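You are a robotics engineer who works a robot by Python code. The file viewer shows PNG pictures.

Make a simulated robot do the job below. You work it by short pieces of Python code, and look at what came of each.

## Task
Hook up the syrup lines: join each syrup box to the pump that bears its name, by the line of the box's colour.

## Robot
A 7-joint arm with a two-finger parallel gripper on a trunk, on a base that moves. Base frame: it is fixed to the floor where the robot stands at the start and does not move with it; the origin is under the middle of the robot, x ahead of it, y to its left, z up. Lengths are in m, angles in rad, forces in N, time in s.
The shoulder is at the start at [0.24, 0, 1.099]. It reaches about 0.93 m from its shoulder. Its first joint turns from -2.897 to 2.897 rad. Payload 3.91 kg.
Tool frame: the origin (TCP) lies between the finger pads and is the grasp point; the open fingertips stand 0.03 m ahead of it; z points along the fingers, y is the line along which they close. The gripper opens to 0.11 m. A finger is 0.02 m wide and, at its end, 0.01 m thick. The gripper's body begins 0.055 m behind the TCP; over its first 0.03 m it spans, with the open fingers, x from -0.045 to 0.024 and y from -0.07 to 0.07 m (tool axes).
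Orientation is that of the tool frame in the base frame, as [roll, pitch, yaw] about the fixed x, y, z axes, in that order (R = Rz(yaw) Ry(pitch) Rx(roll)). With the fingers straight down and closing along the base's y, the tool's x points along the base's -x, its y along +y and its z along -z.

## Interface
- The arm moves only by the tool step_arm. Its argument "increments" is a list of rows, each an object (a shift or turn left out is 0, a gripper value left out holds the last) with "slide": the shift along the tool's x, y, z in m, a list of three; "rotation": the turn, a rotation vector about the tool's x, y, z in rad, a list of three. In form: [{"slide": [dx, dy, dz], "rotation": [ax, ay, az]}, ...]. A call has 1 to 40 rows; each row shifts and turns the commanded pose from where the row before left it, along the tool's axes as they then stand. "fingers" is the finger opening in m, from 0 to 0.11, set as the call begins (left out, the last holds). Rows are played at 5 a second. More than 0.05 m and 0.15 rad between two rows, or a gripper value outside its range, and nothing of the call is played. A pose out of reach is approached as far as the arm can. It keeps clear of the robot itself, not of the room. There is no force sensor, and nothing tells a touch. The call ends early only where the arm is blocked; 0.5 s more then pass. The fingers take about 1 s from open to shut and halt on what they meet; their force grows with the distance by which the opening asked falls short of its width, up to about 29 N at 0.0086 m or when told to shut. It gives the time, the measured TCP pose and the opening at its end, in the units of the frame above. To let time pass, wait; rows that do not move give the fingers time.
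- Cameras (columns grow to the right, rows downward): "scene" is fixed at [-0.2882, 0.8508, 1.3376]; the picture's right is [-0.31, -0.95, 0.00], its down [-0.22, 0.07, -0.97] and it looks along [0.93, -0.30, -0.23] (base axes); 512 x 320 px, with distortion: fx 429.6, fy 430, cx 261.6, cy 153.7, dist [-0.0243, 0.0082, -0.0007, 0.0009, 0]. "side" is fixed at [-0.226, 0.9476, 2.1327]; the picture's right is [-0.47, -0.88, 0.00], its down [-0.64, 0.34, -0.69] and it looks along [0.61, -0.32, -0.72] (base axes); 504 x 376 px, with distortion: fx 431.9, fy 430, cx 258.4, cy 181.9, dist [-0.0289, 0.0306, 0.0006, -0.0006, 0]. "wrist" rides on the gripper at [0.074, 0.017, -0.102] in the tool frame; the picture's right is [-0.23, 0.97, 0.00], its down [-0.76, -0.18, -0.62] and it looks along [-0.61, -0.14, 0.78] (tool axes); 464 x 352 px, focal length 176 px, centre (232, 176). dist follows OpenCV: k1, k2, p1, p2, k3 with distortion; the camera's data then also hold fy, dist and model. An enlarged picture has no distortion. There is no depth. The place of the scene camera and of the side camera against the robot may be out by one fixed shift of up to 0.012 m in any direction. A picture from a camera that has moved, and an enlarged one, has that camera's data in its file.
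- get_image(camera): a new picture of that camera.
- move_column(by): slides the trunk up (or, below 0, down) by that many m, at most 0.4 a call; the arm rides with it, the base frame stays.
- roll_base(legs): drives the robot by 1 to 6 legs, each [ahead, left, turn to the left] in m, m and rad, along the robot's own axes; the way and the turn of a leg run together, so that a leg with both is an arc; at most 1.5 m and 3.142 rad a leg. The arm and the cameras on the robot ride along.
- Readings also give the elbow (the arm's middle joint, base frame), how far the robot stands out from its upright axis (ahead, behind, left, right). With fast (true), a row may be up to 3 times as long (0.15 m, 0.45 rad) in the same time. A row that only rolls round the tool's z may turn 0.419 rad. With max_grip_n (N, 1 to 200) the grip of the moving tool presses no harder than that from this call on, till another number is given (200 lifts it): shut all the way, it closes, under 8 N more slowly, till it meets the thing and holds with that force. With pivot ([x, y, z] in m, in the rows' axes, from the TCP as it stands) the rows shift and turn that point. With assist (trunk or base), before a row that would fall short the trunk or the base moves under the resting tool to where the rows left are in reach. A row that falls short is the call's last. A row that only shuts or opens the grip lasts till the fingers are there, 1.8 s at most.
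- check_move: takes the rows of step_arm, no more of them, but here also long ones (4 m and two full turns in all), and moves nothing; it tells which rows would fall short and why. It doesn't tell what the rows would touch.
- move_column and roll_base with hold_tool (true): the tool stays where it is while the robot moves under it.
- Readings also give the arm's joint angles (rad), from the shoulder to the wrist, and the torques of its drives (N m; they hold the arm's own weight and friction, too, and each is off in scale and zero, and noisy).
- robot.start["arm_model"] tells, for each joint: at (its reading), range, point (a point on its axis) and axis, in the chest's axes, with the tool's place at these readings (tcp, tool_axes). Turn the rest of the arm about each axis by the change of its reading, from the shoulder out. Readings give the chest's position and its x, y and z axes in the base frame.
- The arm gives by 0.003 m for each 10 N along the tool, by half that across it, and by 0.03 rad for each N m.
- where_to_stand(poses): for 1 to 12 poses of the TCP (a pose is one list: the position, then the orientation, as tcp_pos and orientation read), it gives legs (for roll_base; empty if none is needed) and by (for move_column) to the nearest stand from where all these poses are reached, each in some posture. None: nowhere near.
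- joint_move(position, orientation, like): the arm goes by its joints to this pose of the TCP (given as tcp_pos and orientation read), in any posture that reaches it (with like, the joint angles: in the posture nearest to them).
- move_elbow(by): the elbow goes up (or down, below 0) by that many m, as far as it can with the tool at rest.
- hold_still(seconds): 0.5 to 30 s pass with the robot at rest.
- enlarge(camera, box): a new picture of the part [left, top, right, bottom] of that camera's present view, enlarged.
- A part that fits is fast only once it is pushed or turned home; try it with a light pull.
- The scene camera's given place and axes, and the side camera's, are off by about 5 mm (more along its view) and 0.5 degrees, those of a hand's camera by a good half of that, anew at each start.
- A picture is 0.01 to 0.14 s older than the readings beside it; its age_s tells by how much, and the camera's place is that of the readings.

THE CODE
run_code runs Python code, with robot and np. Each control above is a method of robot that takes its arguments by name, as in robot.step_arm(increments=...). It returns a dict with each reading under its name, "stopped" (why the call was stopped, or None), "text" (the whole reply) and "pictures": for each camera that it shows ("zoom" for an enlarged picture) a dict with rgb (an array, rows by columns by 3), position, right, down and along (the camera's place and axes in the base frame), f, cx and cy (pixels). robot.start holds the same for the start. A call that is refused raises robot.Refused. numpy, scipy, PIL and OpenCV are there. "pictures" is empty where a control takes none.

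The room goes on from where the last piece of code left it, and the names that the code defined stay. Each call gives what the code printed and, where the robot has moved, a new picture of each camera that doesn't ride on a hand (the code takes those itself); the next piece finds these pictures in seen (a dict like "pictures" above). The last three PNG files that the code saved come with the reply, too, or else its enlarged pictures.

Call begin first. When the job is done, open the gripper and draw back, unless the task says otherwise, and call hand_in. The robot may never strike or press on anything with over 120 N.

Request:
begin()

```text
The code runs in /workdir/runs/start0.
time: 0.0
tcp_pos: [0.4695, -0.2026, 1.1263]
orientation: [3.141, 0.001, 3.141]
finger_gap: 0.1102
joint angles: [1.799, 1.682, -0.897, 2.22, -1.031, 2.011, -2.559]
joint torques: [0.32, 8.29, 4.55, -2.98, -0.13, -0.12, 0.03]
elbow: [0.1875, -0.3533, 1.1632]
trunk travel left (down, up): [-0.614, 0.068]
robot x, y, heading: [-0.0005, 0.0021, 0.001]
stands out: [0.52, 0.34, 0.34, 0.425]
chest position: [0.139, 0.0002, 1.0993]
chest axes: [[1.0, 0.0, 0.0], [0.0, 1.0, 0.0], [0.0, 0.0, 1.0]]
at 0 s; pictures: scene, side
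```

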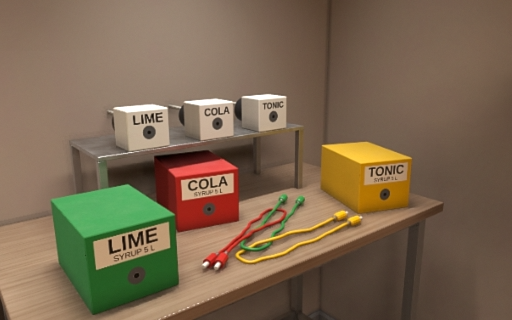

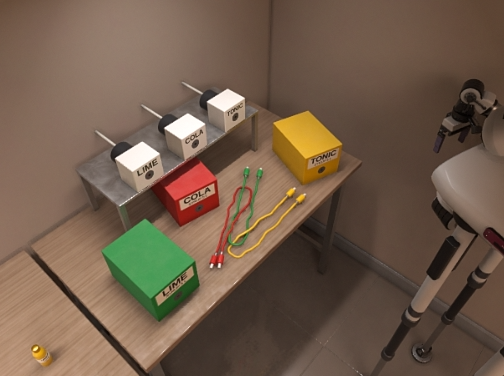

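```python
import numpy as np, cv2, os
from PIL import Image
print(robot.start.keys())
print(robot.start['arm_model'])
for k,v in robot.start['pictures'].items():
    print(k,{a:b for a,b in v.items() if a!='rgb'})
r=robot.enlarge(camera='scene',box=[180,180,380,290])
z1=r['pictures']['zoom']; print({a:b for a,b in z1.items() if a!='rgb'}, z1['rgb'].shape)
Image.fromarray(z1['rgb']).save('a.png')
r=robot.enlarge(camera='side',box=[190,150,330,280])
z2=r['pictures']['zoom']
Image.fromarray(z2['rgb']).save('b.png')
r=robot.get_image(camera='wrist')
Image.fromarray(r['pictures']['wrist']['rgb']).save('c.png')
print(r['text'])
```

```text
dict_keys(['stopped', 'text', 'time', 'tcp_pos', 'orientation', 'finger_gap', 'joint angles', 'joint torques', 'elbow', 'trunk travel left (down, up)', 'robot x, y, heading', 'stands out', 'chest position', 'chest axes', 'pictures', 'arm_model'])
{'at': [1.79943, 1.68337, -0.8978, 2.22006, -1.03236, 2.00992, -2.55918], 'range': [[-2.86234, 2.86234], [-1.15192, 2.16421], [-2.56563, 2.56563], [0.03491, 2.56563], [-2.86234, 2.86234], [-2.00713, 2.00713], [-3.00197, 3.00197]], 'point': [[0.1, 0.0, 0.1], [0.1, 0.0, 0.0], [0.0757, -0.1045, 0.0121], [0.0463, -0.3523, 0.0623], [0.1436, -0.3244, 0.1277], [0.3286, -0.2024, 0.2318], [0.3286, -0.2024, 0.1618]], 'axis': [[0.0, 0.0, -1.0], [-0.974, 0.2267, 0.0], [-0.2253, -0.9678, 0.1123], [-0.5872, 0.2269, 0.777], [0.7555, 0.4983, 0.4254], [-0.5507, 0.8347, 0.0002], [0.0001, 0.0003, -1.0]], 'slides': [False, False, False, False, False, False, False], 'tcp': [0.3286, -0.2023, 0.0268], 'tool_axes': [[-1.0, -0.0007, -0.0001], [-0.0007, 1.0, 0.0003], [0.0001, 0.0003, -1.0]]}
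scene {'position': array([-0.2882,  0.8508,  1.3376]), 'right': array([-0.307 , -0.9517,  0.    ]), 'down': array([-0.2227,  0.0719, -0.9722]), 'along': array([ 0.9253, -0.2985, -0.234 ]), 'f': 429.6, 'cx': 261.6, 'cy': 153.7, 'fy': 430.0, 'dist': array([-0.0243,  0.0082, -0.0007,  0.0009,  0.    ]), 'model': 'radial', 'age_s': 0.034}
wrist {'position': array([ 0.3946, -0.1857,  1.2278]), 'right': array([2.270e-01, 9.739e-01, 5.000e-04]), 'down': array([ 0.7604, -0.1777,  0.6247]), 'along': array([ 0.6085, -0.1414, -0.7809]), 'f': 176.0, 'cx': 232.0, 'cy': 176.0, 'age_s': 0.025}
side {'position': array([-0.226 ,  0.9476,  2.1327]), 'right': array([-0.4663, -0.8846,  0.    ]), 'down': array([-0.6407,  0.3377, -0.6895]), 'along': array([ 0.61  , -0.3216, -0.7242]), 'f': 431.9, 'cx': 258.4, 'cy': 181.9, 'fy': 430.0, 'dist': array([-0.0289,  0.0306,  0.0006, -0.0006,  0.    ]), 'model': 'radial', 'age_s': 0.042}
{'position': array([-0.2882,  0.8508,  1.3376]), 'right': array([-0.307 , -0.9517,  0.    ]), 'down': array([-0.2227,  0.0719, -0.9722]), 'along': array([ 0.9253, -0.2985, -0.234 ]), 'f': 1095.3, 'cx': 208.9, 'cy': -47.9, 'age_s': 0.034} (320, 512, 3)
taken
at 0 s; pictures: a.png, b.png, c.png
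```

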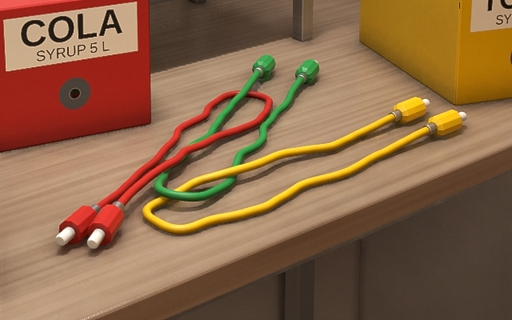

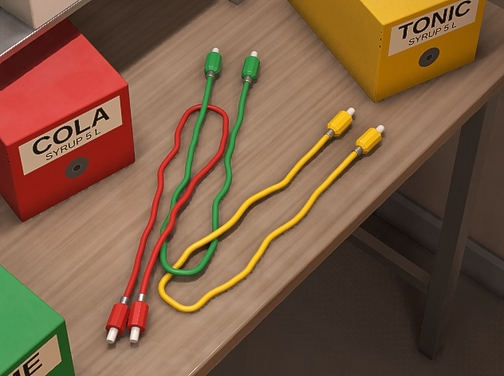

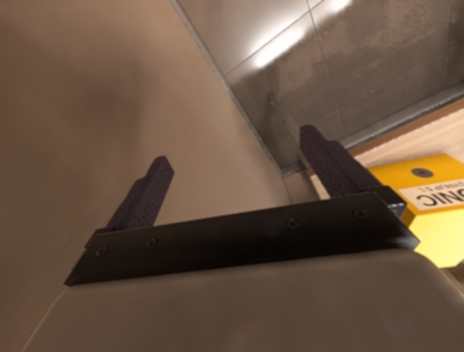

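```python
from scipy.spatial.transform import Rotation as Rot
def ray(p,u,v):
    if 'dist' in p:
        K=np.array([[p['f'],0,p['cx']],[0,p.get('fy',p['f']),p['cy']],[0,0,1]])
        x,y=cv2.undistortPoints(np.array([[[u,v]]],float),K,np.array(p['dist'],float))[0,0]
    else:
        x=(u-p['cx'])/p['f']; y=(v-p['cy'])/p['f']
    d=x*np.array(p['right'])+y*np.array(p['down'])+np.array(p['along'])
    return np.array(p['position']),d/np.linalg.norm(d)
def tri(obs):
    A=np.zeros((3,3));b=np.zeros(3)
    rs=[ray(*o) for o in obs]
    for o,d in rs:
        M=np.eye(3)-np.outer(d,d);A+=M;b+=M@o
    X=np.linalg.solve(A,b)
    return X,[float(np.linalg.norm(np.cross(X-o,d))) for o,d in rs]
def proj(p,X):
    d=np.array(X)-p['position']
    x=d@p['right']/(d@p['along']);y=d@p['down']/(d@p['along'])
    if 'dist' in p:
        k1,k2,p1,p2,k3=p['dist'];r2=x*x+y*y
        s=1+k1*r2+k2*r2*r2
        x,y=x*s+2*p1*x*y+p2*(r2+2*x*x),y*s+p1*(r2+2*y*y)+2*p2*x*y
    return np.array([p['cx']+p['f']*x,p['cy']+p.get('fy',p['f'])*y])
def onplane(p,u,v,z):
    o,d=ray(p,u,v);return o+d*(z-o[2])/d[2]
def zoom(cam,box,name=None):
    z=robot.enlarge(camera=cam,box=[int(round(b)) for b in box])['pictures']['zoom']
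    if name: Image.fromarray(z['rgb']).save(name)
    return z
np.set_printoptions(precision=4,suppress=True)
S=robot.start['pictures']['scene'];D=robot.start['pictures']['side']
pts={'pL':((149,132),(150,175)),'pC':((216.5,123),(197,143)),'pT':((273,116),(235,117)),'bL':((137,275),(180,295)),'bC':((209,209),(200,207)),'bT':((384.5,194),(321,169))}
for k,(a,b) in pts.items(): print(k,tri([(S,*a),(D,*b)]))
for k,(a,b) in {'r1':((65,237),(113,337)),'r2':((95,241),(135,338)),'y1':((427,103),(351,112)),'y2':((463,115),(380,128)),'g1':((264,67),(213,64)),'g2':((307,71),(250,68))}.items(): print(k,tri([(z1,*a),(z2,*b)]))
za=zoom('scene',[100,80,300,170],'a.png')
zb=zoom('side',[100,80,260,200],'b.png')
zc=zoom('scene',[190,230,260,280],'c.png')
```

```text
pL (array([0.8019, 0.7983, 1.1391]), [0.0033434075301594338, 0.003343407530159456])
pC (array([0.8744, 0.608 , 1.141 ]), [0.0004208017415981202, 0.0004208017415981226])
pT (array([0.9433, 0.4229, 1.1416]), [0.005708242425928744, 0.005708242425928645])
bL (array([0.4723, 0.8513, 0.9301]), [0.0010340654557630556, 0.0010340654557630532])
bC (array([0.7752, 0.6575, 0.9285]), [0.0030400256373101222, 0.003040025637310425])
bT (array([0.7287, 0.1564, 0.933 ]), [0.00713974148053257, 0.007139741480532481])
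r1 (array([0.5457, 0.7128, 0.89  ]), [0.004162075185718628, 0.0041620751857187055])
r2 (array([0.5329, 0.6903, 0.8892]), [0.0044504371027548105, 0.004450437102754938])
y1 (array([0.7154, 0.2838, 0.8951]), [0.007565169116250009, 0.007565169116249826])
y2 (array([0.6717, 0.2649, 0.8957]), [0.007537817782753207, 0.007537817782753226])
g1 (array([0.8895, 0.4072, 0.8912]), [0.006164121245836298, 0.006164121245836136])
g2 (array([0.8564, 0.3653, 0.8928]), [0.00649265255930477, 0.00649265255930484])
at 0 s; pictures: a.png, b.png, c.png
```

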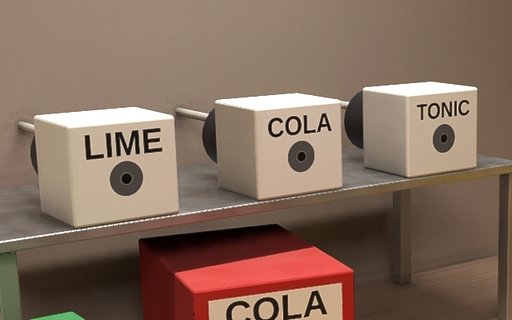

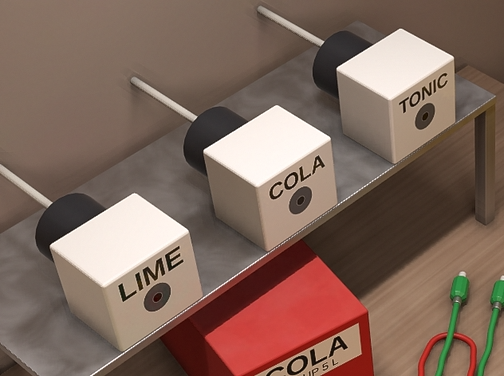

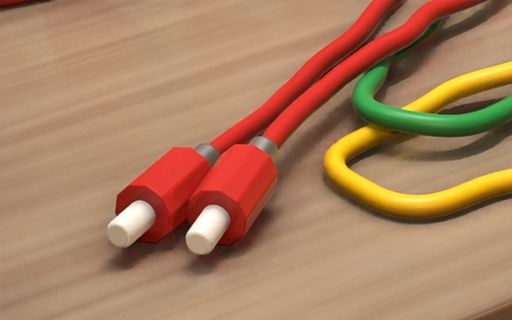

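```python
za=zoom('side',[300,60,504,376],'a.png')
zb=zoom('side',[60,190,260,376],'b.png')
zc=zoom('side',[240,90,380,200],'c.png')
```

```text
at 0 s; pictures: a.png, b.png, c.png
```

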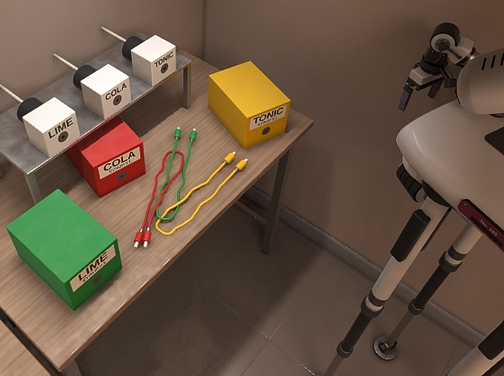

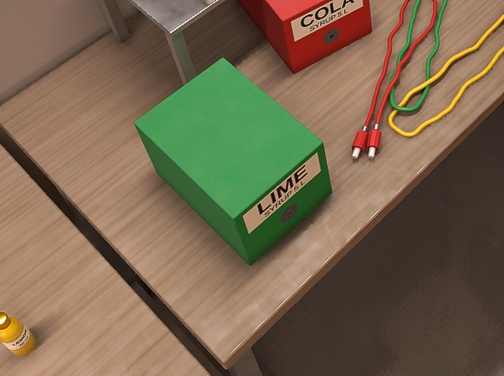

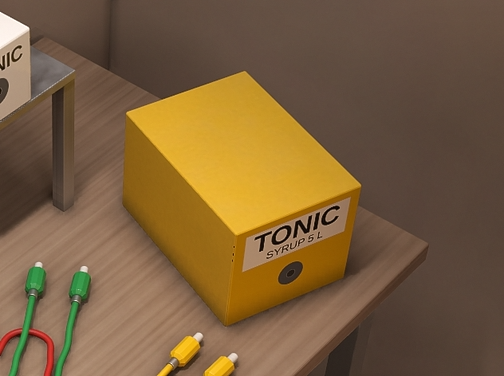

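```python
sL=zoom('scene',[20,170,240,320],'a.png')
sC=zoom('scene',[140,140,290,240],'b.png')
sT=zoom('scene',[300,130,460,230],'c.png')
```

```text
at 0 s; pictures: a.png, b.png, c.png
```

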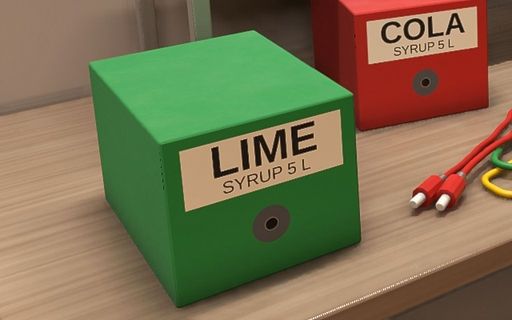

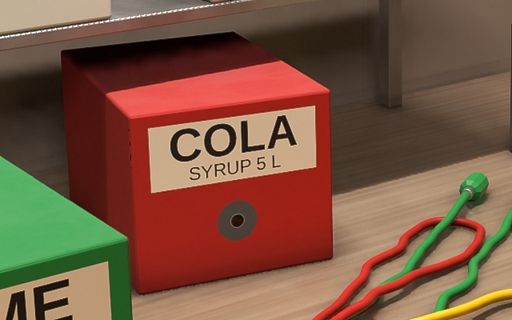

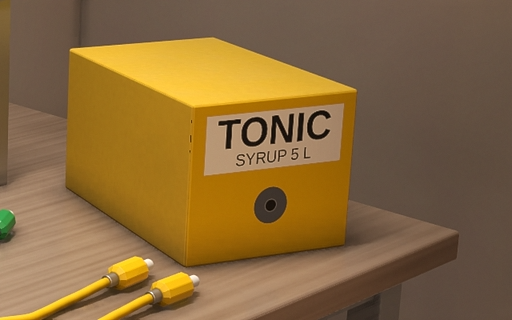

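```python
def show(n,*obs):
    X,e=tri(obs);print(n,X,np.round(e[0],4));return X
L1=show('L ftl',(sL,161,144),(zb,234,219))
L2=show('L ftr',(sL,354,93),(zb,323,142))
L3=show('L btl',(sL,89,62),(zb,135,125))
L4=show('L btr',(sL,254,30),(zb,223,58))
show('L fbl',(sL,178,307),(zb,250,265))
show('L fbr',(sL,361,241),(zb,332,194))
show('L sock',(sL,271,223),(zb,289.5,213.5))
show('C fbl',(sC,139,293),(zb,294,73))
show('C fbr',(sC,333,257),(zb,371,33))
show('C sock',(sC,237,220),(zb,332,36))
show('T ftl',(sT,192,107),(zc,236,235))
show('T ftr',(sT,357,88),(zc,361,186))
show('T btl',(sT,69,49),(zc,126,112))
show('T btr',(sT,213,37),(zc,246,71))
show('T fbl',(sT,187,265),(zc,226,326))
show('T fbr',(sT,345,245),(zc,345,278))
show('T sock',(sT,270,205),(zc,290,273))
show('table fr',(sT,459,230),(zc,428,243))
print('table fl',onplane(zb,226,362,0.875), onplane(zb,0,108,0.875))
print('shelf',tri([(S,305,126),(D,259,108)]),tri([(S,99,160),(D,117,204)]))
print('wall floor', onplane(D,335,237,0.08),onplane(D,480,340,0.08))
print('leg', onplane(D,322,272,0.0))
```

```text
L ftl [0.4435 0.9338 1.0283] 0.003
L ftr [0.5013 0.7751 1.0308] 0.0041
L btl [0.6629 1.0168 1.0321] 0.0039
L btr [0.7271 0.8584 1.0308] 0.0041
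L fbl [0.4495 0.9347 0.8767] 0.0032
L fbr [0.5009 0.7761 0.8812] 0.0047
L sock [0.4726 0.8546 0.9292] 0.0031
C fbl [0.7632 0.743  0.8798] 0.0042
C fbr [0.7818 0.5781 0.8827] 0.0069
C sock [0.7703 0.6599 0.9305] 0.0044
T ftl [0.7232 0.2433 1.0325] 0.0055
T ftr [0.7202 0.0785 1.0377] 0.0067
T btl [0.9655 0.2452 1.0333] 0.0061
T btr [0.9636 0.0775 1.0356] 0.0062
T fbl [0.7234 0.2413 0.8861] 0.0071
T fbr [0.724  0.0736 0.8858] 0.0064
T sock [0.724  0.1583 0.9338] 0.0067
table fr [ 0.7247 -0.053   0.8864] 0.0083
table fl [0.3267 1.0151 0.875 ] [0.9356 1.2331 0.875 ]
shelf (array([1.0084, 0.2875, 1.0927]), [0.005930715231244469, 0.0059307152312442725]) (array([0.7867, 0.9228, 1.0799]), [0.005430270991457624, 0.005430270991457379])
wall floor [ 0.898  -0.1522  0.08  ] [ 0.0506 -0.423   0.08  ]
leg [0.7724 0.0118 0.    ]
at 0 s; pictures: none, as the robot has not moved
```

```python
TH=np.radians(20.4)
U=np.array([np.cos(TH),np.sin(TH),0]);V=np.array([-np.sin(TH),np.cos(TH),0]);Z=np.array([0,0,1.])
def T2B(u,v,z): return u*U+v*V+z*Z
def B2T(X): X=np.array(X);return np.array([X@U,X@V,X[2]])
ST=dict(robot.start)
def upd(r):
    for k in r:
        if k not in('pictures',): ST[k]=r[k]
    if r.get('stopped'): print('STOPPED:',r['stopped'])
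    return r
def pose(): return np.array(ST['tcp_pos']),Rot.from_euler('xyz',ST['orientation']).as_matrix()
def status():
    p,R=pose()
    print('t',ST['time'],'tcp(T)',B2T(p),'rpy',np.round(ST['orientation'],3),'gap',ST['finger_gap'],'\n q',ST['joint angles'],'elbow(T)',B2T(ST['elbow']),'\n base',ST['robot x, y, heading'],'T',B2T([*ST['robot x, y, heading'][:2],0])[:2],'trunk',ST['trunk travel left (down, up)'],'out',ST['stands out'])
AM=robot.start['arm_model']
q0=np.array(AM['at']);AP=np.array(AM['point']);AA=np.array(AM['axis']);AA/=np.linalg.norm(AA,axis=1)[:,None];QR=np.array(AM['range'])
def fk(q):
    R=np.eye(3);t=np.zeros(3);pts=[];axs=[]
    for i in range(7):
        pts.append(R@AP[i]+t);axs.append(R@AA[i])
        Ri=Rot.from_rotvec(AA[i]*(q[i]-q0[i])).as_matrix()
        t=R@(AP[i]-Ri@AP[i])+t;R=R@Ri
    return R@np.array(AM['tcp'])+t,R@np.array(AM['tool_axes']).T,np.array(pts),np.array(axs)
def base_to(u,v,hd,**kw):
    x,y,h=ST['robot x, y, heading'];P=T2B(u,v,0);H=TH+np.radians(hd)
    d=P[:2]-[x,y];dh=(H-h+np.pi)%(2*np.pi)-np.pi
    a=np.array([np.cos(h)*d[0]+np.sin(h)*d[1],-np.sin(h)*d[0]+np.cos(h)*d[1]])
    if abs(dh)>1e-4:
        s,c=np.sin(dh)/dh,(1-np.cos(dh))/dh
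        a=np.linalg.solve(np.array([[s,-c],[c,s]]),a)
    return upd(robot.roll_base(legs=[[float(a[0]),float(a[1]),float(dh)]],**kw))
r=base_to(0.12,0.30,0);print(r['text']);status()
r=upd(robot.move_column(by=0.05));status()
```

```text
time: 3.3
tcp_pos: [0.5204, 0.2887, 1.1258]
orientation: [3.141, 0.002, -2.788]
finger_gap: 0.1102
joint angles: [1.799, 1.682, -0.897, 2.22, -1.031, 2.011, -2.559]
joint torques: [0.39, 7.95, 4.47, -3.05, -0.13, -0.12, 0.06]
elbow: [0.3058, 0.0486, 1.1616]
trunk travel left (down, up): [-0.614, 0.068]
robot x, y, heading: [0.0111, 0.318, 0.35]
stands out: [0.52, 0.34, 0.34, 0.425]
chest position: [0.1425, 0.3654, 1.1003]
chest axes: [[0.9388, 0.3444, -0.0001], [-0.3444, 0.9388, -0.0002], [0.0001, 0.0002, 1.0]]
t 3.3 tcp(T) [0.5884 0.0892 1.1258] rpy [ 3.141  0.002 -2.788] gap 0.1102 
 q [1.799, 1.682, -0.897, 2.22, -1.031, 2.011, -2.559] elbow(T) [ 0.3036 -0.061   1.1616] 
 base [0.0111, 0.318, 0.35] T [0.1212 0.2942] trunk [-0.614, 0.068] out [0.52, 0.34, 0.34, 0.425]
t 4.5 tcp(T) [0.5892 0.0895 1.1761] rpy [ 3.141  0.002 -2.788] gap 0.1102 
 q [1.801, 1.689, -0.895, 2.217, -1.028, 2.009, -2.56] elbow(T) [ 0.3058 -0.0575  1.2095] 
 base [0.011, 0.3183, 0.35] T [0.1213 0.2945] trunk [-0.664, 0.018] out [0.52, 0.34, 0.34, 0.425]
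at 4 s; pictures: scene, side
```

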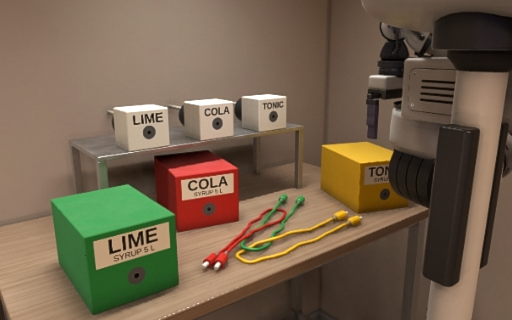

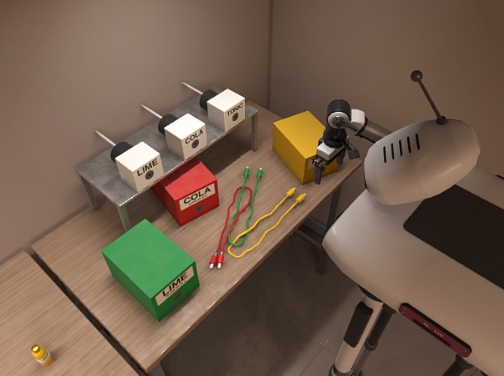

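```python
def ori(psi,th,roll=0):
    a=TH+np.radians(psi);t=np.radians(th)
    h=np.array([np.cos(a),np.sin(a),0]);y=np.array([-np.sin(a),np.cos(a),0])
    z=np.sin(t)*h-np.cos(t)*Z
    R=np.column_stack([np.cross(y,z),y,z])
    return Rot.from_rotvec(h*np.radians(roll)).as_matrix()@R
def mkrows(p0,R0,way,step=0.03,astep=0.1):
    rows=[];p,R=p0,R0
    for p1,R1 in way:
        rv=Rot.from_matrix(R.T@R1).as_rotvec()
        n=max(1,int(np.ceil(max(np.linalg.norm(p1-p)/step,np.linalg.norm(rv)/astep))))
        dp=(p1-p)/n;dR=Rot.from_rotvec(rv/n).as_matrix()
        for i in range(n):
            rows.append({'slide':[float(x) for x in R.T@dp],'rotation':[float(x) for x in rv/n]});R=R@dR
        p=p1;R=R1
    return rows
def chk(way):
    p,R=pose();r=robot.check_move(increments=mkrows(p,R,way,0.1,0.3));print(r['text']);return r
def go(way,step=0.03,astep=0.1,**kw):
    if isinstance(way,tuple): way=[way]
    p,R=pose();rows=mkrows(p,R,way,step,astep)
    for i in range(0,len(rows),40):
        r=upd(robot.step_arm(increments=rows[i:i+40],**kw))
        if r.get('stopped'): print(r['text']);break
    p,R=pose();e=way[-1][0]-p;er=Rot.from_matrix(way[-1][1]@R.T).as_rotvec()
    print('err mm(T)',np.round(B2T(e)*1000,1),'deg',np.round(np.degrees(B2T(er)),2))
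    return r
def wrist(name=None,scale=2):
    w=robot.get_image(camera='wrist')['pictures']['wrist']
    if name: Image.fromarray(w['rgb']).resize((464*scale,352*scale),Image.BICUBIC).save(name)
    return w
way=[(T2B(0.70,0.30,1.10),ori(0,0))]
chk(way);go(way);status()
w1=wrist('a.png')
```

```text
every row is in reach
err mm(T) [ 1.2 -0.9  1. ] deg [ 0.09 -0.    0.14]
t 6.7 tcp(T) [0.6988 0.3009 1.099 ] rpy [-3.14   0.    -2.788] gap 0.1102 
 q [1.199, 1.925, -1.251, 2.253, -1.098, 1.585, -2.028] elbow(T) [ 0.5112 -0.0065  1.2826] 
 base [0.011, 0.3183, 0.35] T [0.1213 0.2945] trunk [-0.664, 0.018] out [0.628, 0.34, 0.34, 0.368]
at 7 s; pictures: scene, side, a.png
```

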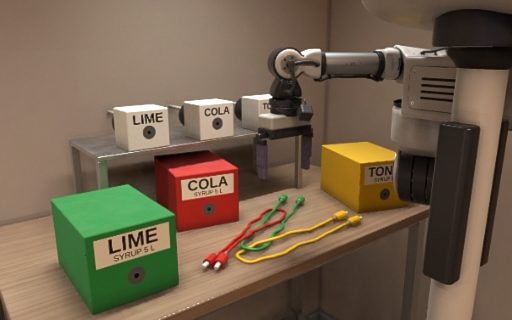

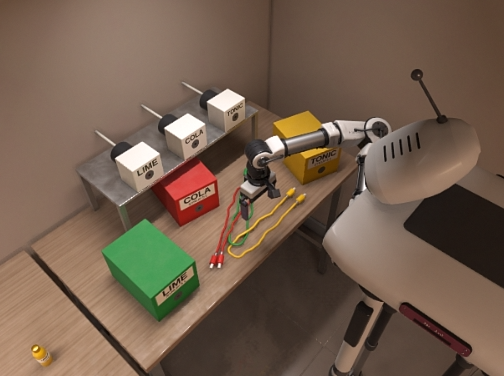

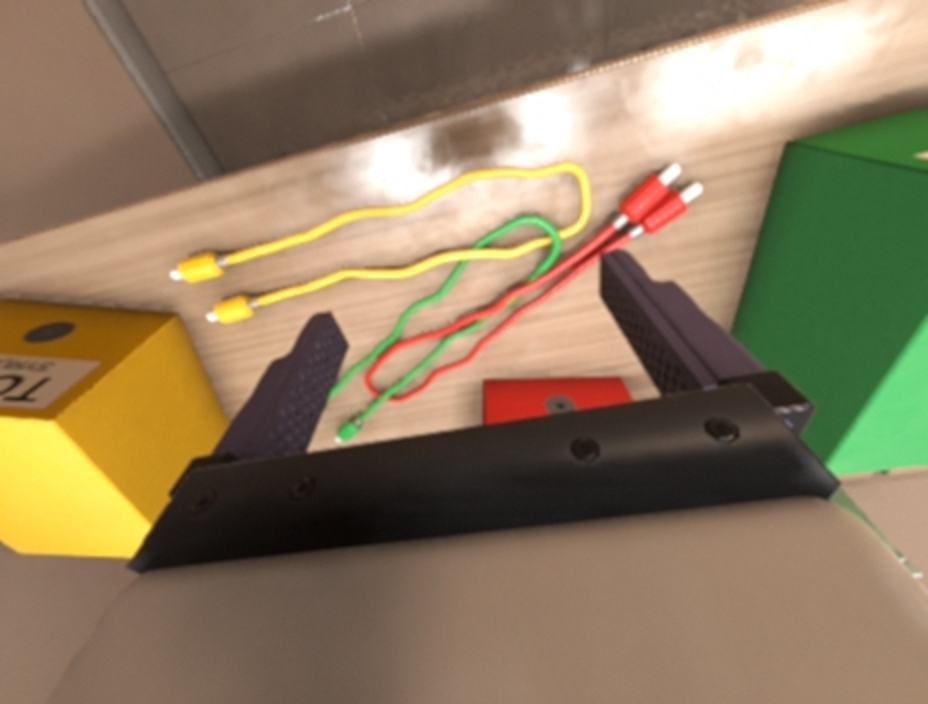

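```python
wa=zoom('wrist',[170,70,370,222],'a.png')
wb=zoom('wrist',[290,70,370,131],'b.png')
wc=zoom('wrist',[160,140,270,224],'c.png')
for n in 'abc':
    im=Image.open(n+'.png');im.resize((im.width*2,im.height*2),Image.BICUBIC).save(n+'.png')
```

```text
at 7 s; pictures: a.png, b.png, c.png
```

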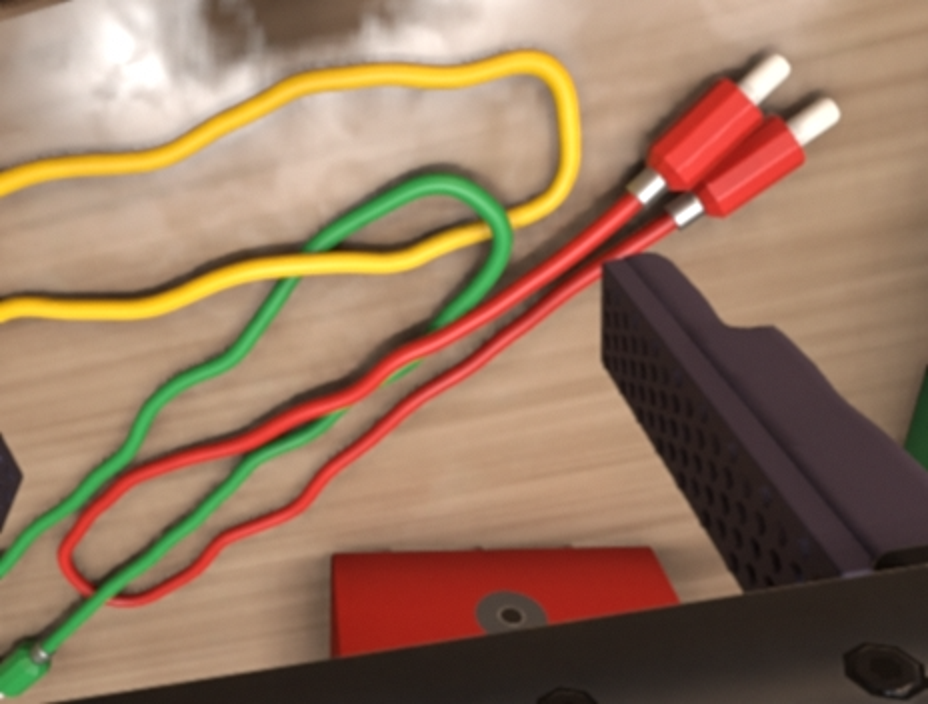

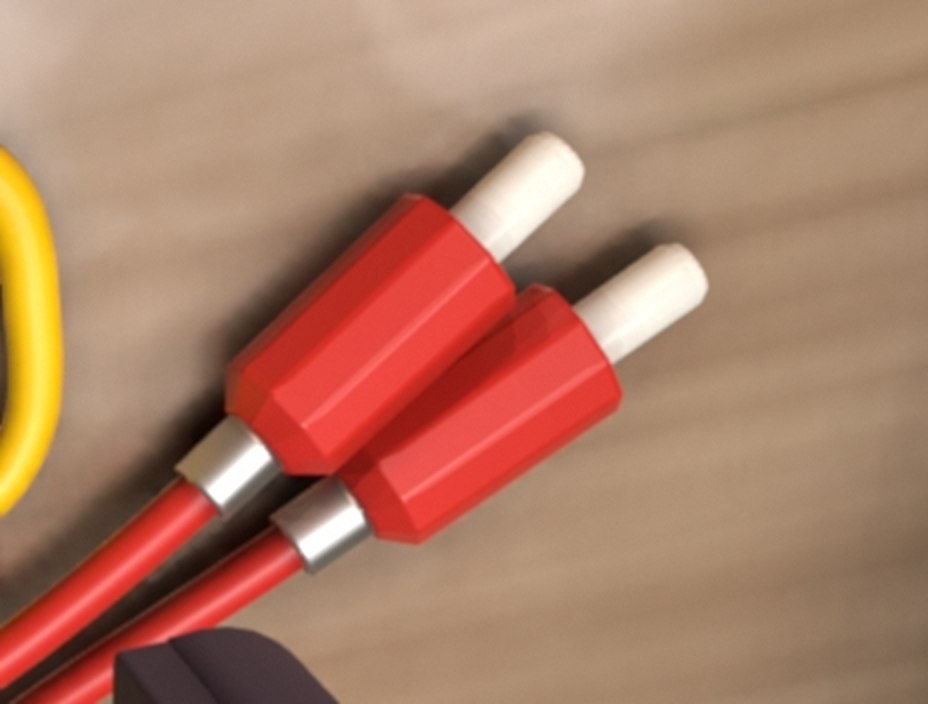

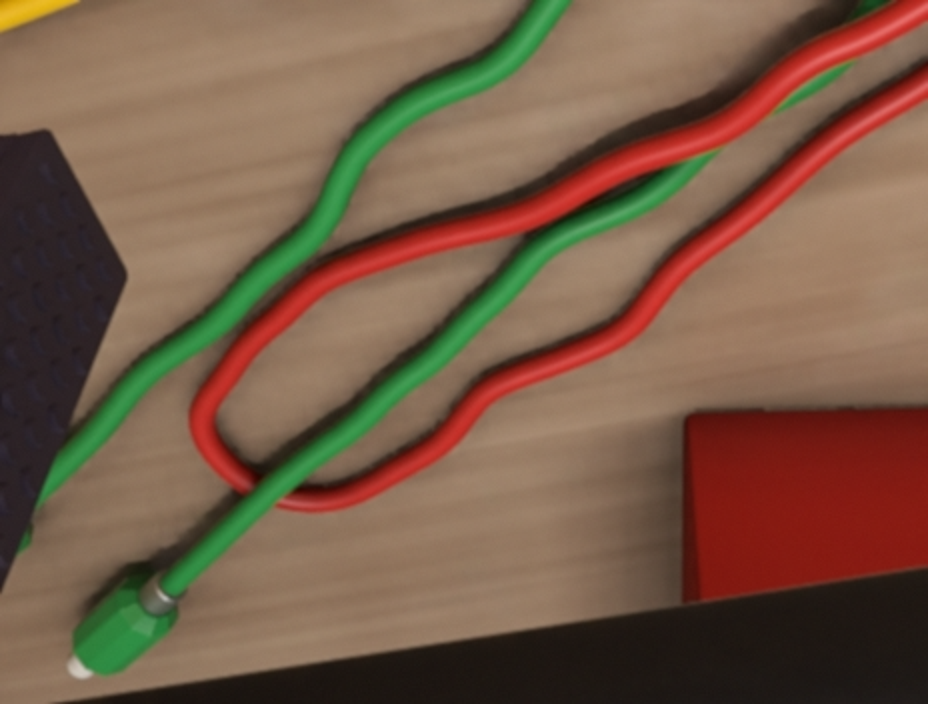

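```python
def projv(p,X):
    d=X-p['position'];w=d@p['along']
    x=d@p['right']/w;y=d@p['down']/w
    if 'dist' in p:
        k1,k2,p1,p2,k3=p['dist'];r2=x*x+y*y;s=1+k1*r2+k2*r2*r2
        x,y=x*s+2*p1*x*y+p2*(r2+2*x*x),y*s+p1*(r2+2*y*y)+2*p2*x*y
    return np.where(w>0,p['cx']+p['f']*x,-1e3),np.where(w>0,p['cy']+p.get('fy',p['f'])*y,-1e3)
def topview(ps,z=0.885,ur=(0.62,1.10),vr=(-0.22,0.72),res=0.001,name=None,grid=0.05):
    if isinstance(ps,dict): ps=[ps]
    us=np.arange(ur[1],ur[0],-res);vs=np.arange(vr[1],vr[0],-res)
    uu,vv=np.meshgrid(us,vs,indexing='ij');X=uu[...,None]*U+vv[...,None]*V+z*Z
    out=np.zeros((*uu.shape,3),np.uint8)
    for p in ps:
        a,b=projv(p,X);h,w=p['rgb'].shape[:2]
        im=cv2.remap(np.ascontiguousarray(p['rgb']),a.astype(np.float32),b.astype(np.float32),cv2.INTER_CUBIC)
        m=(a>=0)&(a<w-1)&(b>=0)&(b<h-1);out[m]=im[m]
    ov=out.copy()
    for u in np.arange(np.ceil(ur[0]/grid)*grid,ur[1],grid):
        y=int(round((ur[1]-u)/res));cv2.line(ov,(0,y),(out.shape[1],y),(255,255,255),1)
    for v in np.arange(np.ceil(vr[0]/grid)*grid,vr[1],grid):
        x=int(round((vr[1]-v)/res));cv2.line(ov,(x,0),(x,out.shape[0]),(255,255,255),1)
    out=cv2.addWeighted(out,0.75,ov,0.25,0)
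    for u in np.arange(np.ceil(ur[0]/grid)*grid,ur[1],grid):
        cv2.putText(out,'%.2f'%u,(2,int((ur[1]-u)/res)-2),0,0.4,(0,255,255),1)
    for v in np.arange(np.ceil(vr[0]/grid)*grid,vr[1],grid):
        cv2.putText(out,'%.2f'%v,(int((vr[1]-v)/res)+1,12),0,0.4,(0,255,255),1)
    if name: Image.fromarray(out).save(name)
    return out
topview([D,z2],name='a.png');topview([w1,wa,wc,wb],name='b.png')
for k,(a,b) in {'r1':((113,340),(347,134)),'r2':((134,341),(284,76))}.items(): 
    X,e=tri([(z2,*a),(wb,*b)]);print(k,B2T(X),e)
X,e=tri([(sC,237,220),(wa,255,308)]);print(B2T(X),e)
```

```text
r1 [0.747  0.4877 0.8976] [0.00691738251970465, 0.006917382519704564]
r2 [0.729  0.4706 0.8943] [0.007616951197575858, 0.007616951197576054]
[0.9327 0.3546 0.9363] [0.00243903401504848, 0.002439034015048735]
at 7 s; pictures: a.png, b.png
```

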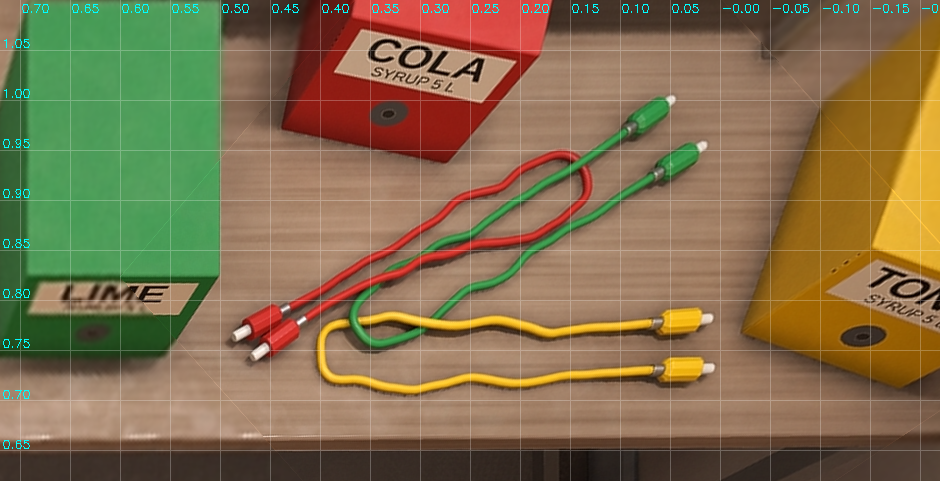

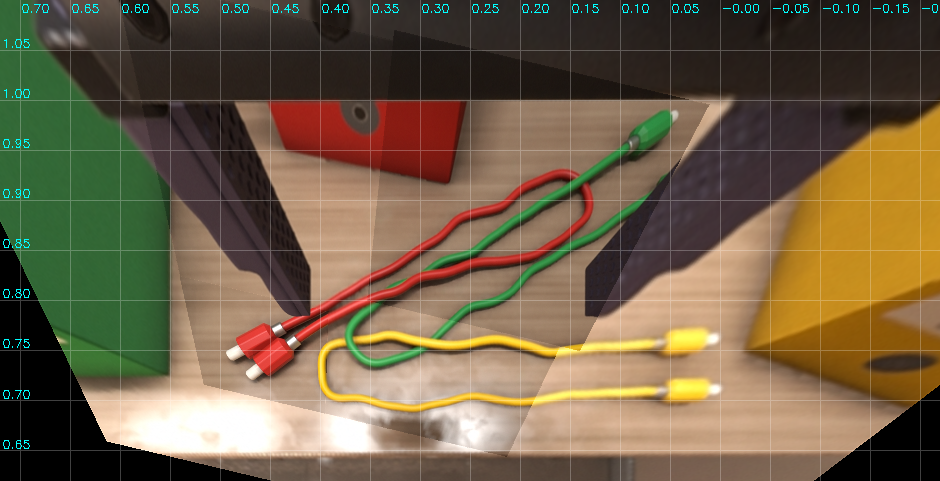

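```python
go((T2B(0.66,0.30,1.25),ori(30,45)));status()
def jmove(p,R,like=None):
    kw={} if like is None else {'like':[float(x) for x in like]}
    return upd(robot.joint_move(position=[float(x) for x in p],orientation=[float(x) for x in Rot.from_matrix(R).as_euler('xyz')],**kw))
q=np.array(ST['joint angles']);ql=q.copy();ql[4]+=np.pi;ql[5]*=-1;ql[6]+=np.pi;print(ql)
try:
    r=jmove(*pose(),like=ql);print(r['text'])
except robot.Refused as e: print('refused',e)
status()
```

```text
err mm(T) [ 0.3  2.3 -1.5] deg [ 0.12 -0.09 -0.05]
t 9.1 tcp(T) [0.6597 0.2977 1.2515] rpy [-3.14   0.783 -2.26 ] gap 0.1102 
 q [1.44, 1.634, -0.6, 2.454, -1.203, 1.456, -2.491] elbow(T) [ 0.4278 -0.0585  1.2033] 
 base [0.011, 0.3183, 0.35] T [0.1213 0.2945] trunk [-0.664, 0.018] out [0.596, 0.34, 0.34, 0.42]
[ 1.44    1.634  -0.6     2.454   1.9386 -1.456   0.6506]
refused it found no way there; nothing moved
t 9.1 tcp(T) [0.6597 0.2977 1.2515] rpy [-3.14   0.783 -2.26 ] gap 0.1102 
 q [1.44, 1.634, -0.6, 2.454, -1.203, 1.456, -2.491] elbow(T) [ 0.4278 -0.0585  1.2033] 
 base [0.011, 0.3183, 0.35] T [0.1213 0.2945] trunk [-0.664, 0.018] out [0.596, 0.34, 0.34, 0.42]
at 9 s; pictures: scene, side
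```

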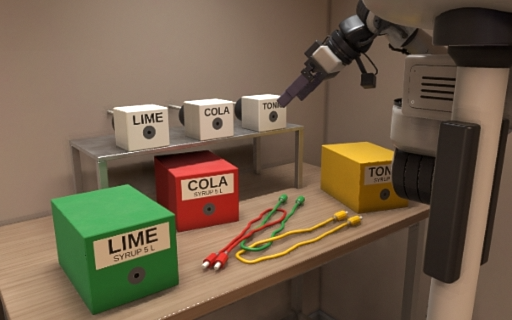

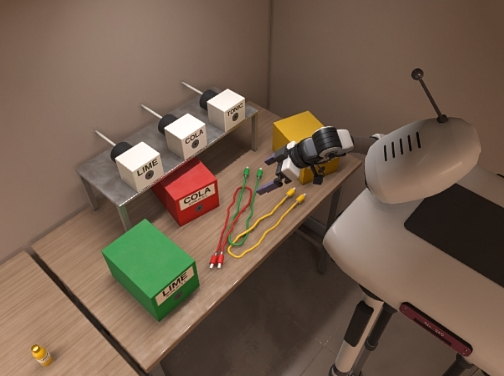

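```python
def chest(): return np.array(ST['chest position']),np.array(ST['chest axes']).T
def fkw(q):
    c,C=chest();p,R,pts,ax=fk(q);return c+C@p,C@R,c+pts@C.T
print(fkw(np.array(ST['joint angles']))[0],pose()[0])
qs=[[1.3,1.75,-0.95,2.2,-1.15,0.9,-2.3],[1.3,1.75,-0.95,2.2,-1.15,0.3,-2.3],[1.3,1.75,-0.95,2.2,0.4,0.0,-0.7],[1.3,1.75,-0.95,2.2,2.0,-0.3,0.85],[1.3,1.75,-0.95,2.2,2.0,-0.9,0.85],[1.3,1.75,-0.95,2.2,2.0,-1.4,0.85]]
for q in qs:
    p,R,pts=fkw(np.array(q));print(B2T(p),B2T(pts[5]),B2T(pts[3]))
for q in [qs[0],qs[1],qs[3],qs[4],qs[5]]:
    p,R,pts=fkw(np.array(q))
    try: r=jmove(p,R,like=q);print(ST['joint angles'])
    except robot.Refused as e: print('refused',e);break
status()
```

```text
[0.5137 0.5082 1.2517] [0.5145 0.509  1.2515]
[0.7714 0.3778 1.2778] [0.6679 0.234  1.3811] [ 0.4792 -0.038   1.2353]
[0.7749 0.4084 1.395 ] [0.6679 0.234  1.3811] [ 0.4792 -0.038   1.2353]
[0.7622 0.4007 1.4544] [0.6678 0.2341 1.3811] [ 0.4792 -0.038   1.2353]
[0.7744 0.4086 1.3951] [0.6679 0.234  1.3812] [ 0.4792 -0.038   1.2353]
[0.7702 0.3785 1.2778] [0.6679 0.234  1.3812] [ 0.4792 -0.038   1.2353]
[0.7389 0.3138 1.2062] [0.6679 0.234  1.3812] [ 0.4792 -0.038   1.2353]
[1.325, 1.784, -0.96, 2.199, -1.108, 0.867, -2.323]
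[1.347, 1.815, -0.981, 2.201, -0.984, 0.23, -2.433]
[1.274, 1.724, -0.923, 2.194, 1.932, -0.344, 0.909]
[1.304, 1.756, -0.955, 2.199, 2.004, -0.892, 0.845]
[1.361, 1.834, -0.988, 2.203, 2.061, -1.307, 0.806]
t 18.9 tcp(T) [0.7396 0.3133 1.2035] rpy [ 2.791  0.429 -2.67 ] gap 0.1102 
 q [1.361, 1.834, -0.988, 2.203, 2.061, -1.307, 0.806] elbow(T) [ 0.4597 -0.0342  1.2611] 
 base [0.011, 0.3183, 0.352] T [0.1213 0.2945] trunk [-0.664, 0.018] out [0.654, 0.34, 0.34, 0.398]
at 19 s; pictures: scene, side
```

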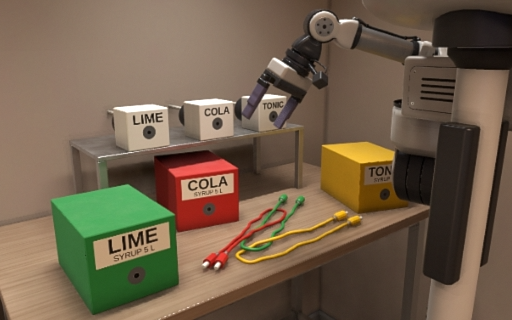

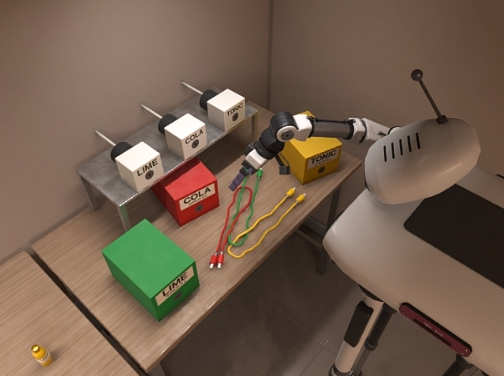

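```python
SK={'bL':T2B(0.725,0.638,0.93),'bC':T2B(0.935,0.352,0.93),'bT':T2B(0.715,-0.10,0.93),'pL':T2B(1.015,0.468,1.14),'pC':T2B(1.015,0.267,1.14),'pT':T2B(1.015,0.067,1.14)}
def zoomat(X,size=0.07,w=None,name=None,minw=60):
    w=w or wrist()
    a,b=projv(w,np.array(X));d=np.linalg.norm(X-w['position'])
    hw=max(minw/2,size/d*176*(1+((a-232)**2+(b-176)**2)/176**2)**.5/2*464/352);hh=hw*352/464
    if not(5<a<459 and 5<b<347): return None
    a=np.clip(a,hw,464-hw);b=np.clip(b,hh,352-hh)
    z=zoom('wrist',[a-hw,b-hh,a+hw,b+hh],name);z['tool']=pose();return z
def sheet(ims,name,cols=3,labels=None):
    ims=[np.ascontiguousarray(i['rgb'] if isinstance(i,dict) else i).copy() for i in ims]
    h=max(i.shape[0] for i in ims);w=max(i.shape[1] for i in ims);rows=(len(ims)+cols-1)//cols
    out=np.zeros((h*rows,w*min(cols,len(ims)),3),np.uint8)
    for k,i in enumerate(ims):
        if labels: cv2.putText(i,str(labels[k]),(4,16),0,0.55,(0,255,255),1)
        out[k//cols*h:k//cols*h+i.shape[0],k%cols*w:k%cols*w+i.shape[1]]=i
    Image.fromarray(out).save(name)
CAL=[]
def calview(p,R,keys):
    go((p,R));upd(robot.hold_still(seconds=0.5));w=wrist();out=[]
    for k in keys:
        z=zoomat(SK[k],w=w)
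        if z is not None: CAL.append((k,z));out.append(z)
    return [w]+out
ims=calview(T2B(0.85,0.30,1.17),ori(0,45),['pL','pC','pT','bC'])
status();sheet(ims,'a.png')
```

```text
err mm(T) [-2.5 -0.2  0.3] deg [-0.43 -0.02 -0.23]
t 21.1 tcp(T) [0.8513 0.3001 1.1686] rpy [ 3.131  0.785 -2.789] gap 0.1102 
 q [1.182, 1.894, -1.225, 2.22, 1.323, -1.292, 1.19] elbow(T) [ 0.5189 -0.0074  1.2754] 
 base [0.011, 0.3183, 0.35] T [0.1213 0.2945] trunk [-0.664, 0.018] out [0.759, 0.34, 0.34, 0.368]
at 21 s; pictures: scene, side, a.png
```

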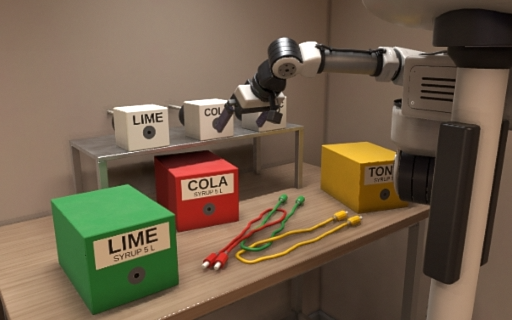

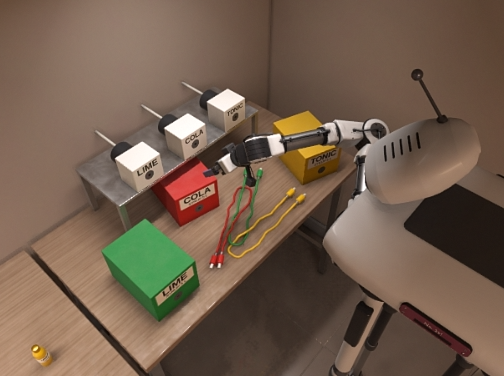

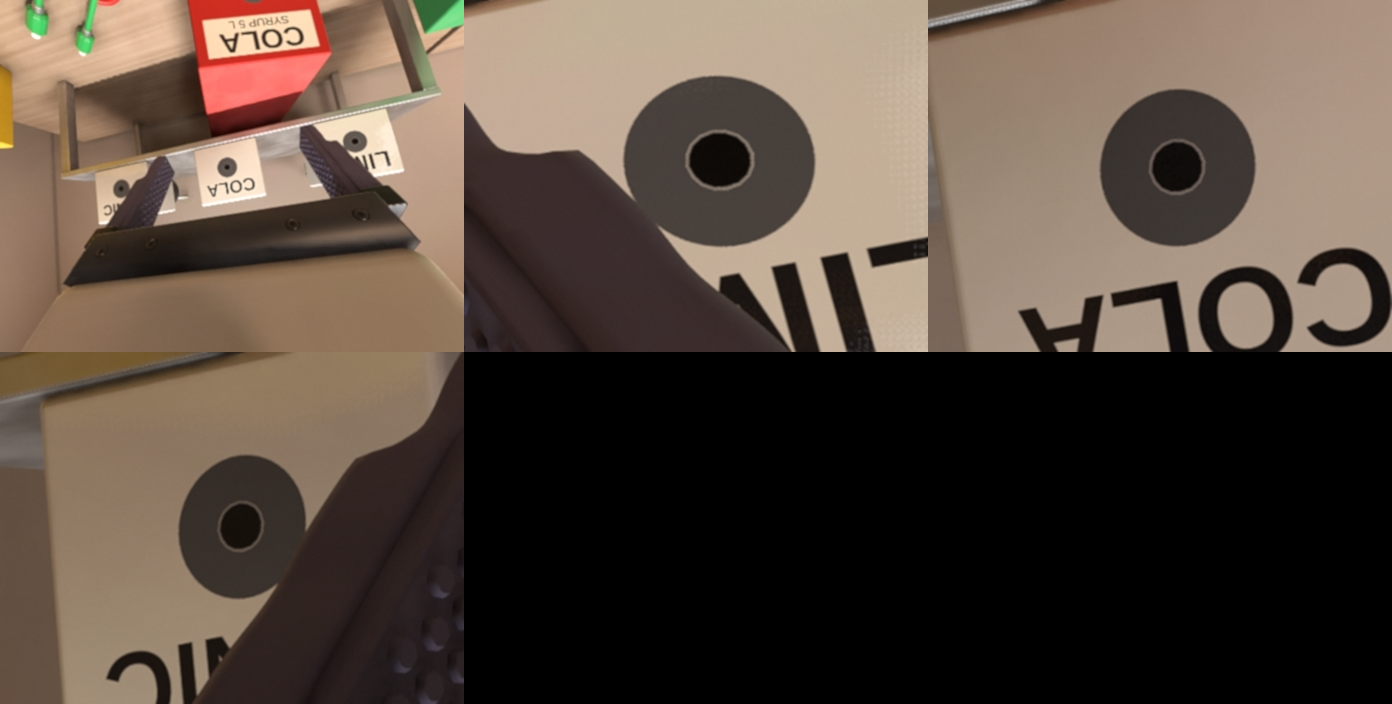

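```python
def findhole(z,dbg=False):
    g=cv2.GaussianBlur(z['rgb'].astype(np.float32).max(2),(0,0),1.2)
    best=None
    for t in [22,28,34,40,46]:
        m=(g<t).astype(np.uint8)
        cs,_=cv2.findContours(m,cv2.RETR_LIST,cv2.CHAIN_APPROX_NONE)
        for c in cs:
            A=cv2.contourArea(c)
            if A<200 or A>30000: continue
            e=cv2.fitEllipse(c);Ae=np.pi*e[1][0]*e[1][1]/4
            if e[1][0]/e[1][1]<0.35: continue
            pts=c[:,0,:]-np.array(e[0]);a=np.radians(e[2]);Rm=np.array([[np.cos(a),np.sin(a)],[-np.sin(a),np.cos(a)]])
            rr=np.linalg.norm(pts@Rm.T/(np.array(e[1])/2),axis=1);s=rr.std()
            if s<0.04 and (best is None or s<best[0]): best=(s,e)
    return None if best is None else best[1]
views=[(T2B(0.86,0.42,1.16),ori(-25,35),['pL','pC','pT','bC']),
(T2B(0.90,0.44,1.14),ori(10,30),['pL','pC','bC']),
(T2B(0.86,0.15,1.15),ori(35,35),['pL','pC','pT','bC']),
(T2B(0.90,0.10,1.15),ori(-5,30),['pC','pT','bC']),
(T2B(0.92,0.27,1.15),ori(0,28),['pL','pC','pT']),
(T2B(0.80,0.27,1.02),ori(0,50),['pL','pC','pT','bC']),
(T2B(0.82,0.33,0.99),ori(-14,28),['bC']),
(T2B(0.80,0.22,1.0),ori(40,25),['bC'])]
for v in views: calview(*v)
ims=[]
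for k,z in CAL:
    e=findhole(z);z['e']=e;im=z['rgb'].copy()
    if e: cv2.ellipse(im,e,(0,255,0),1)
    ims.append(cv2.resize(im,(232,176),interpolation=cv2.INTER_AREA))
sheet(ims,'a.png',6,[f'{i} {k}' for i,(k,z) in enumerate(CAL)]);status()
```

```text
err mm(T) [ 1.6 -1.5 -0.3] deg [0.36 0.03 0.06]
err mm(T) [0.5 1.9 0.9] deg [-0.2  -0.19 -0.02]
err mm(T) [-2.  -1.6 -1.7] deg [ 0.06  0.12 -0.07]
err mm(T) [ 0.2 -0.3 -1.5] deg [-0.09 -0.14 -0.26]
err mm(T) [-0.3  1.   0.1] deg [ 0.08 -0.15  0.53]
err mm(T) [-1.7 -0.7 -0.3] deg [ 0.13 -0.27 -0.16]
err mm(T) [1.5 0.3 1.1] deg [-0.18  0.24 -0.29]
err mm(T) [-0.9  1.5  0.2] deg [ 0.34 -0.11  0.06]
t 39.9 tcp(T) [0.8008 0.2188 0.9997] rpy [-3.138  0.431 -2.089] gap 0.1102 
 q [1.391, 1.403, -1.384, 2.176, 1.506, -1.389, 0.065] elbow(T) [ 0.4569 -0.0506  1.0981] 
 base [0.011, 0.3183, 0.35] T [0.1213 0.2945] trunk [-0.664, 0.018] out [0.738, 0.34, 0.34, 0.418]
at 40 s; pictures: scene, side, a.png
```

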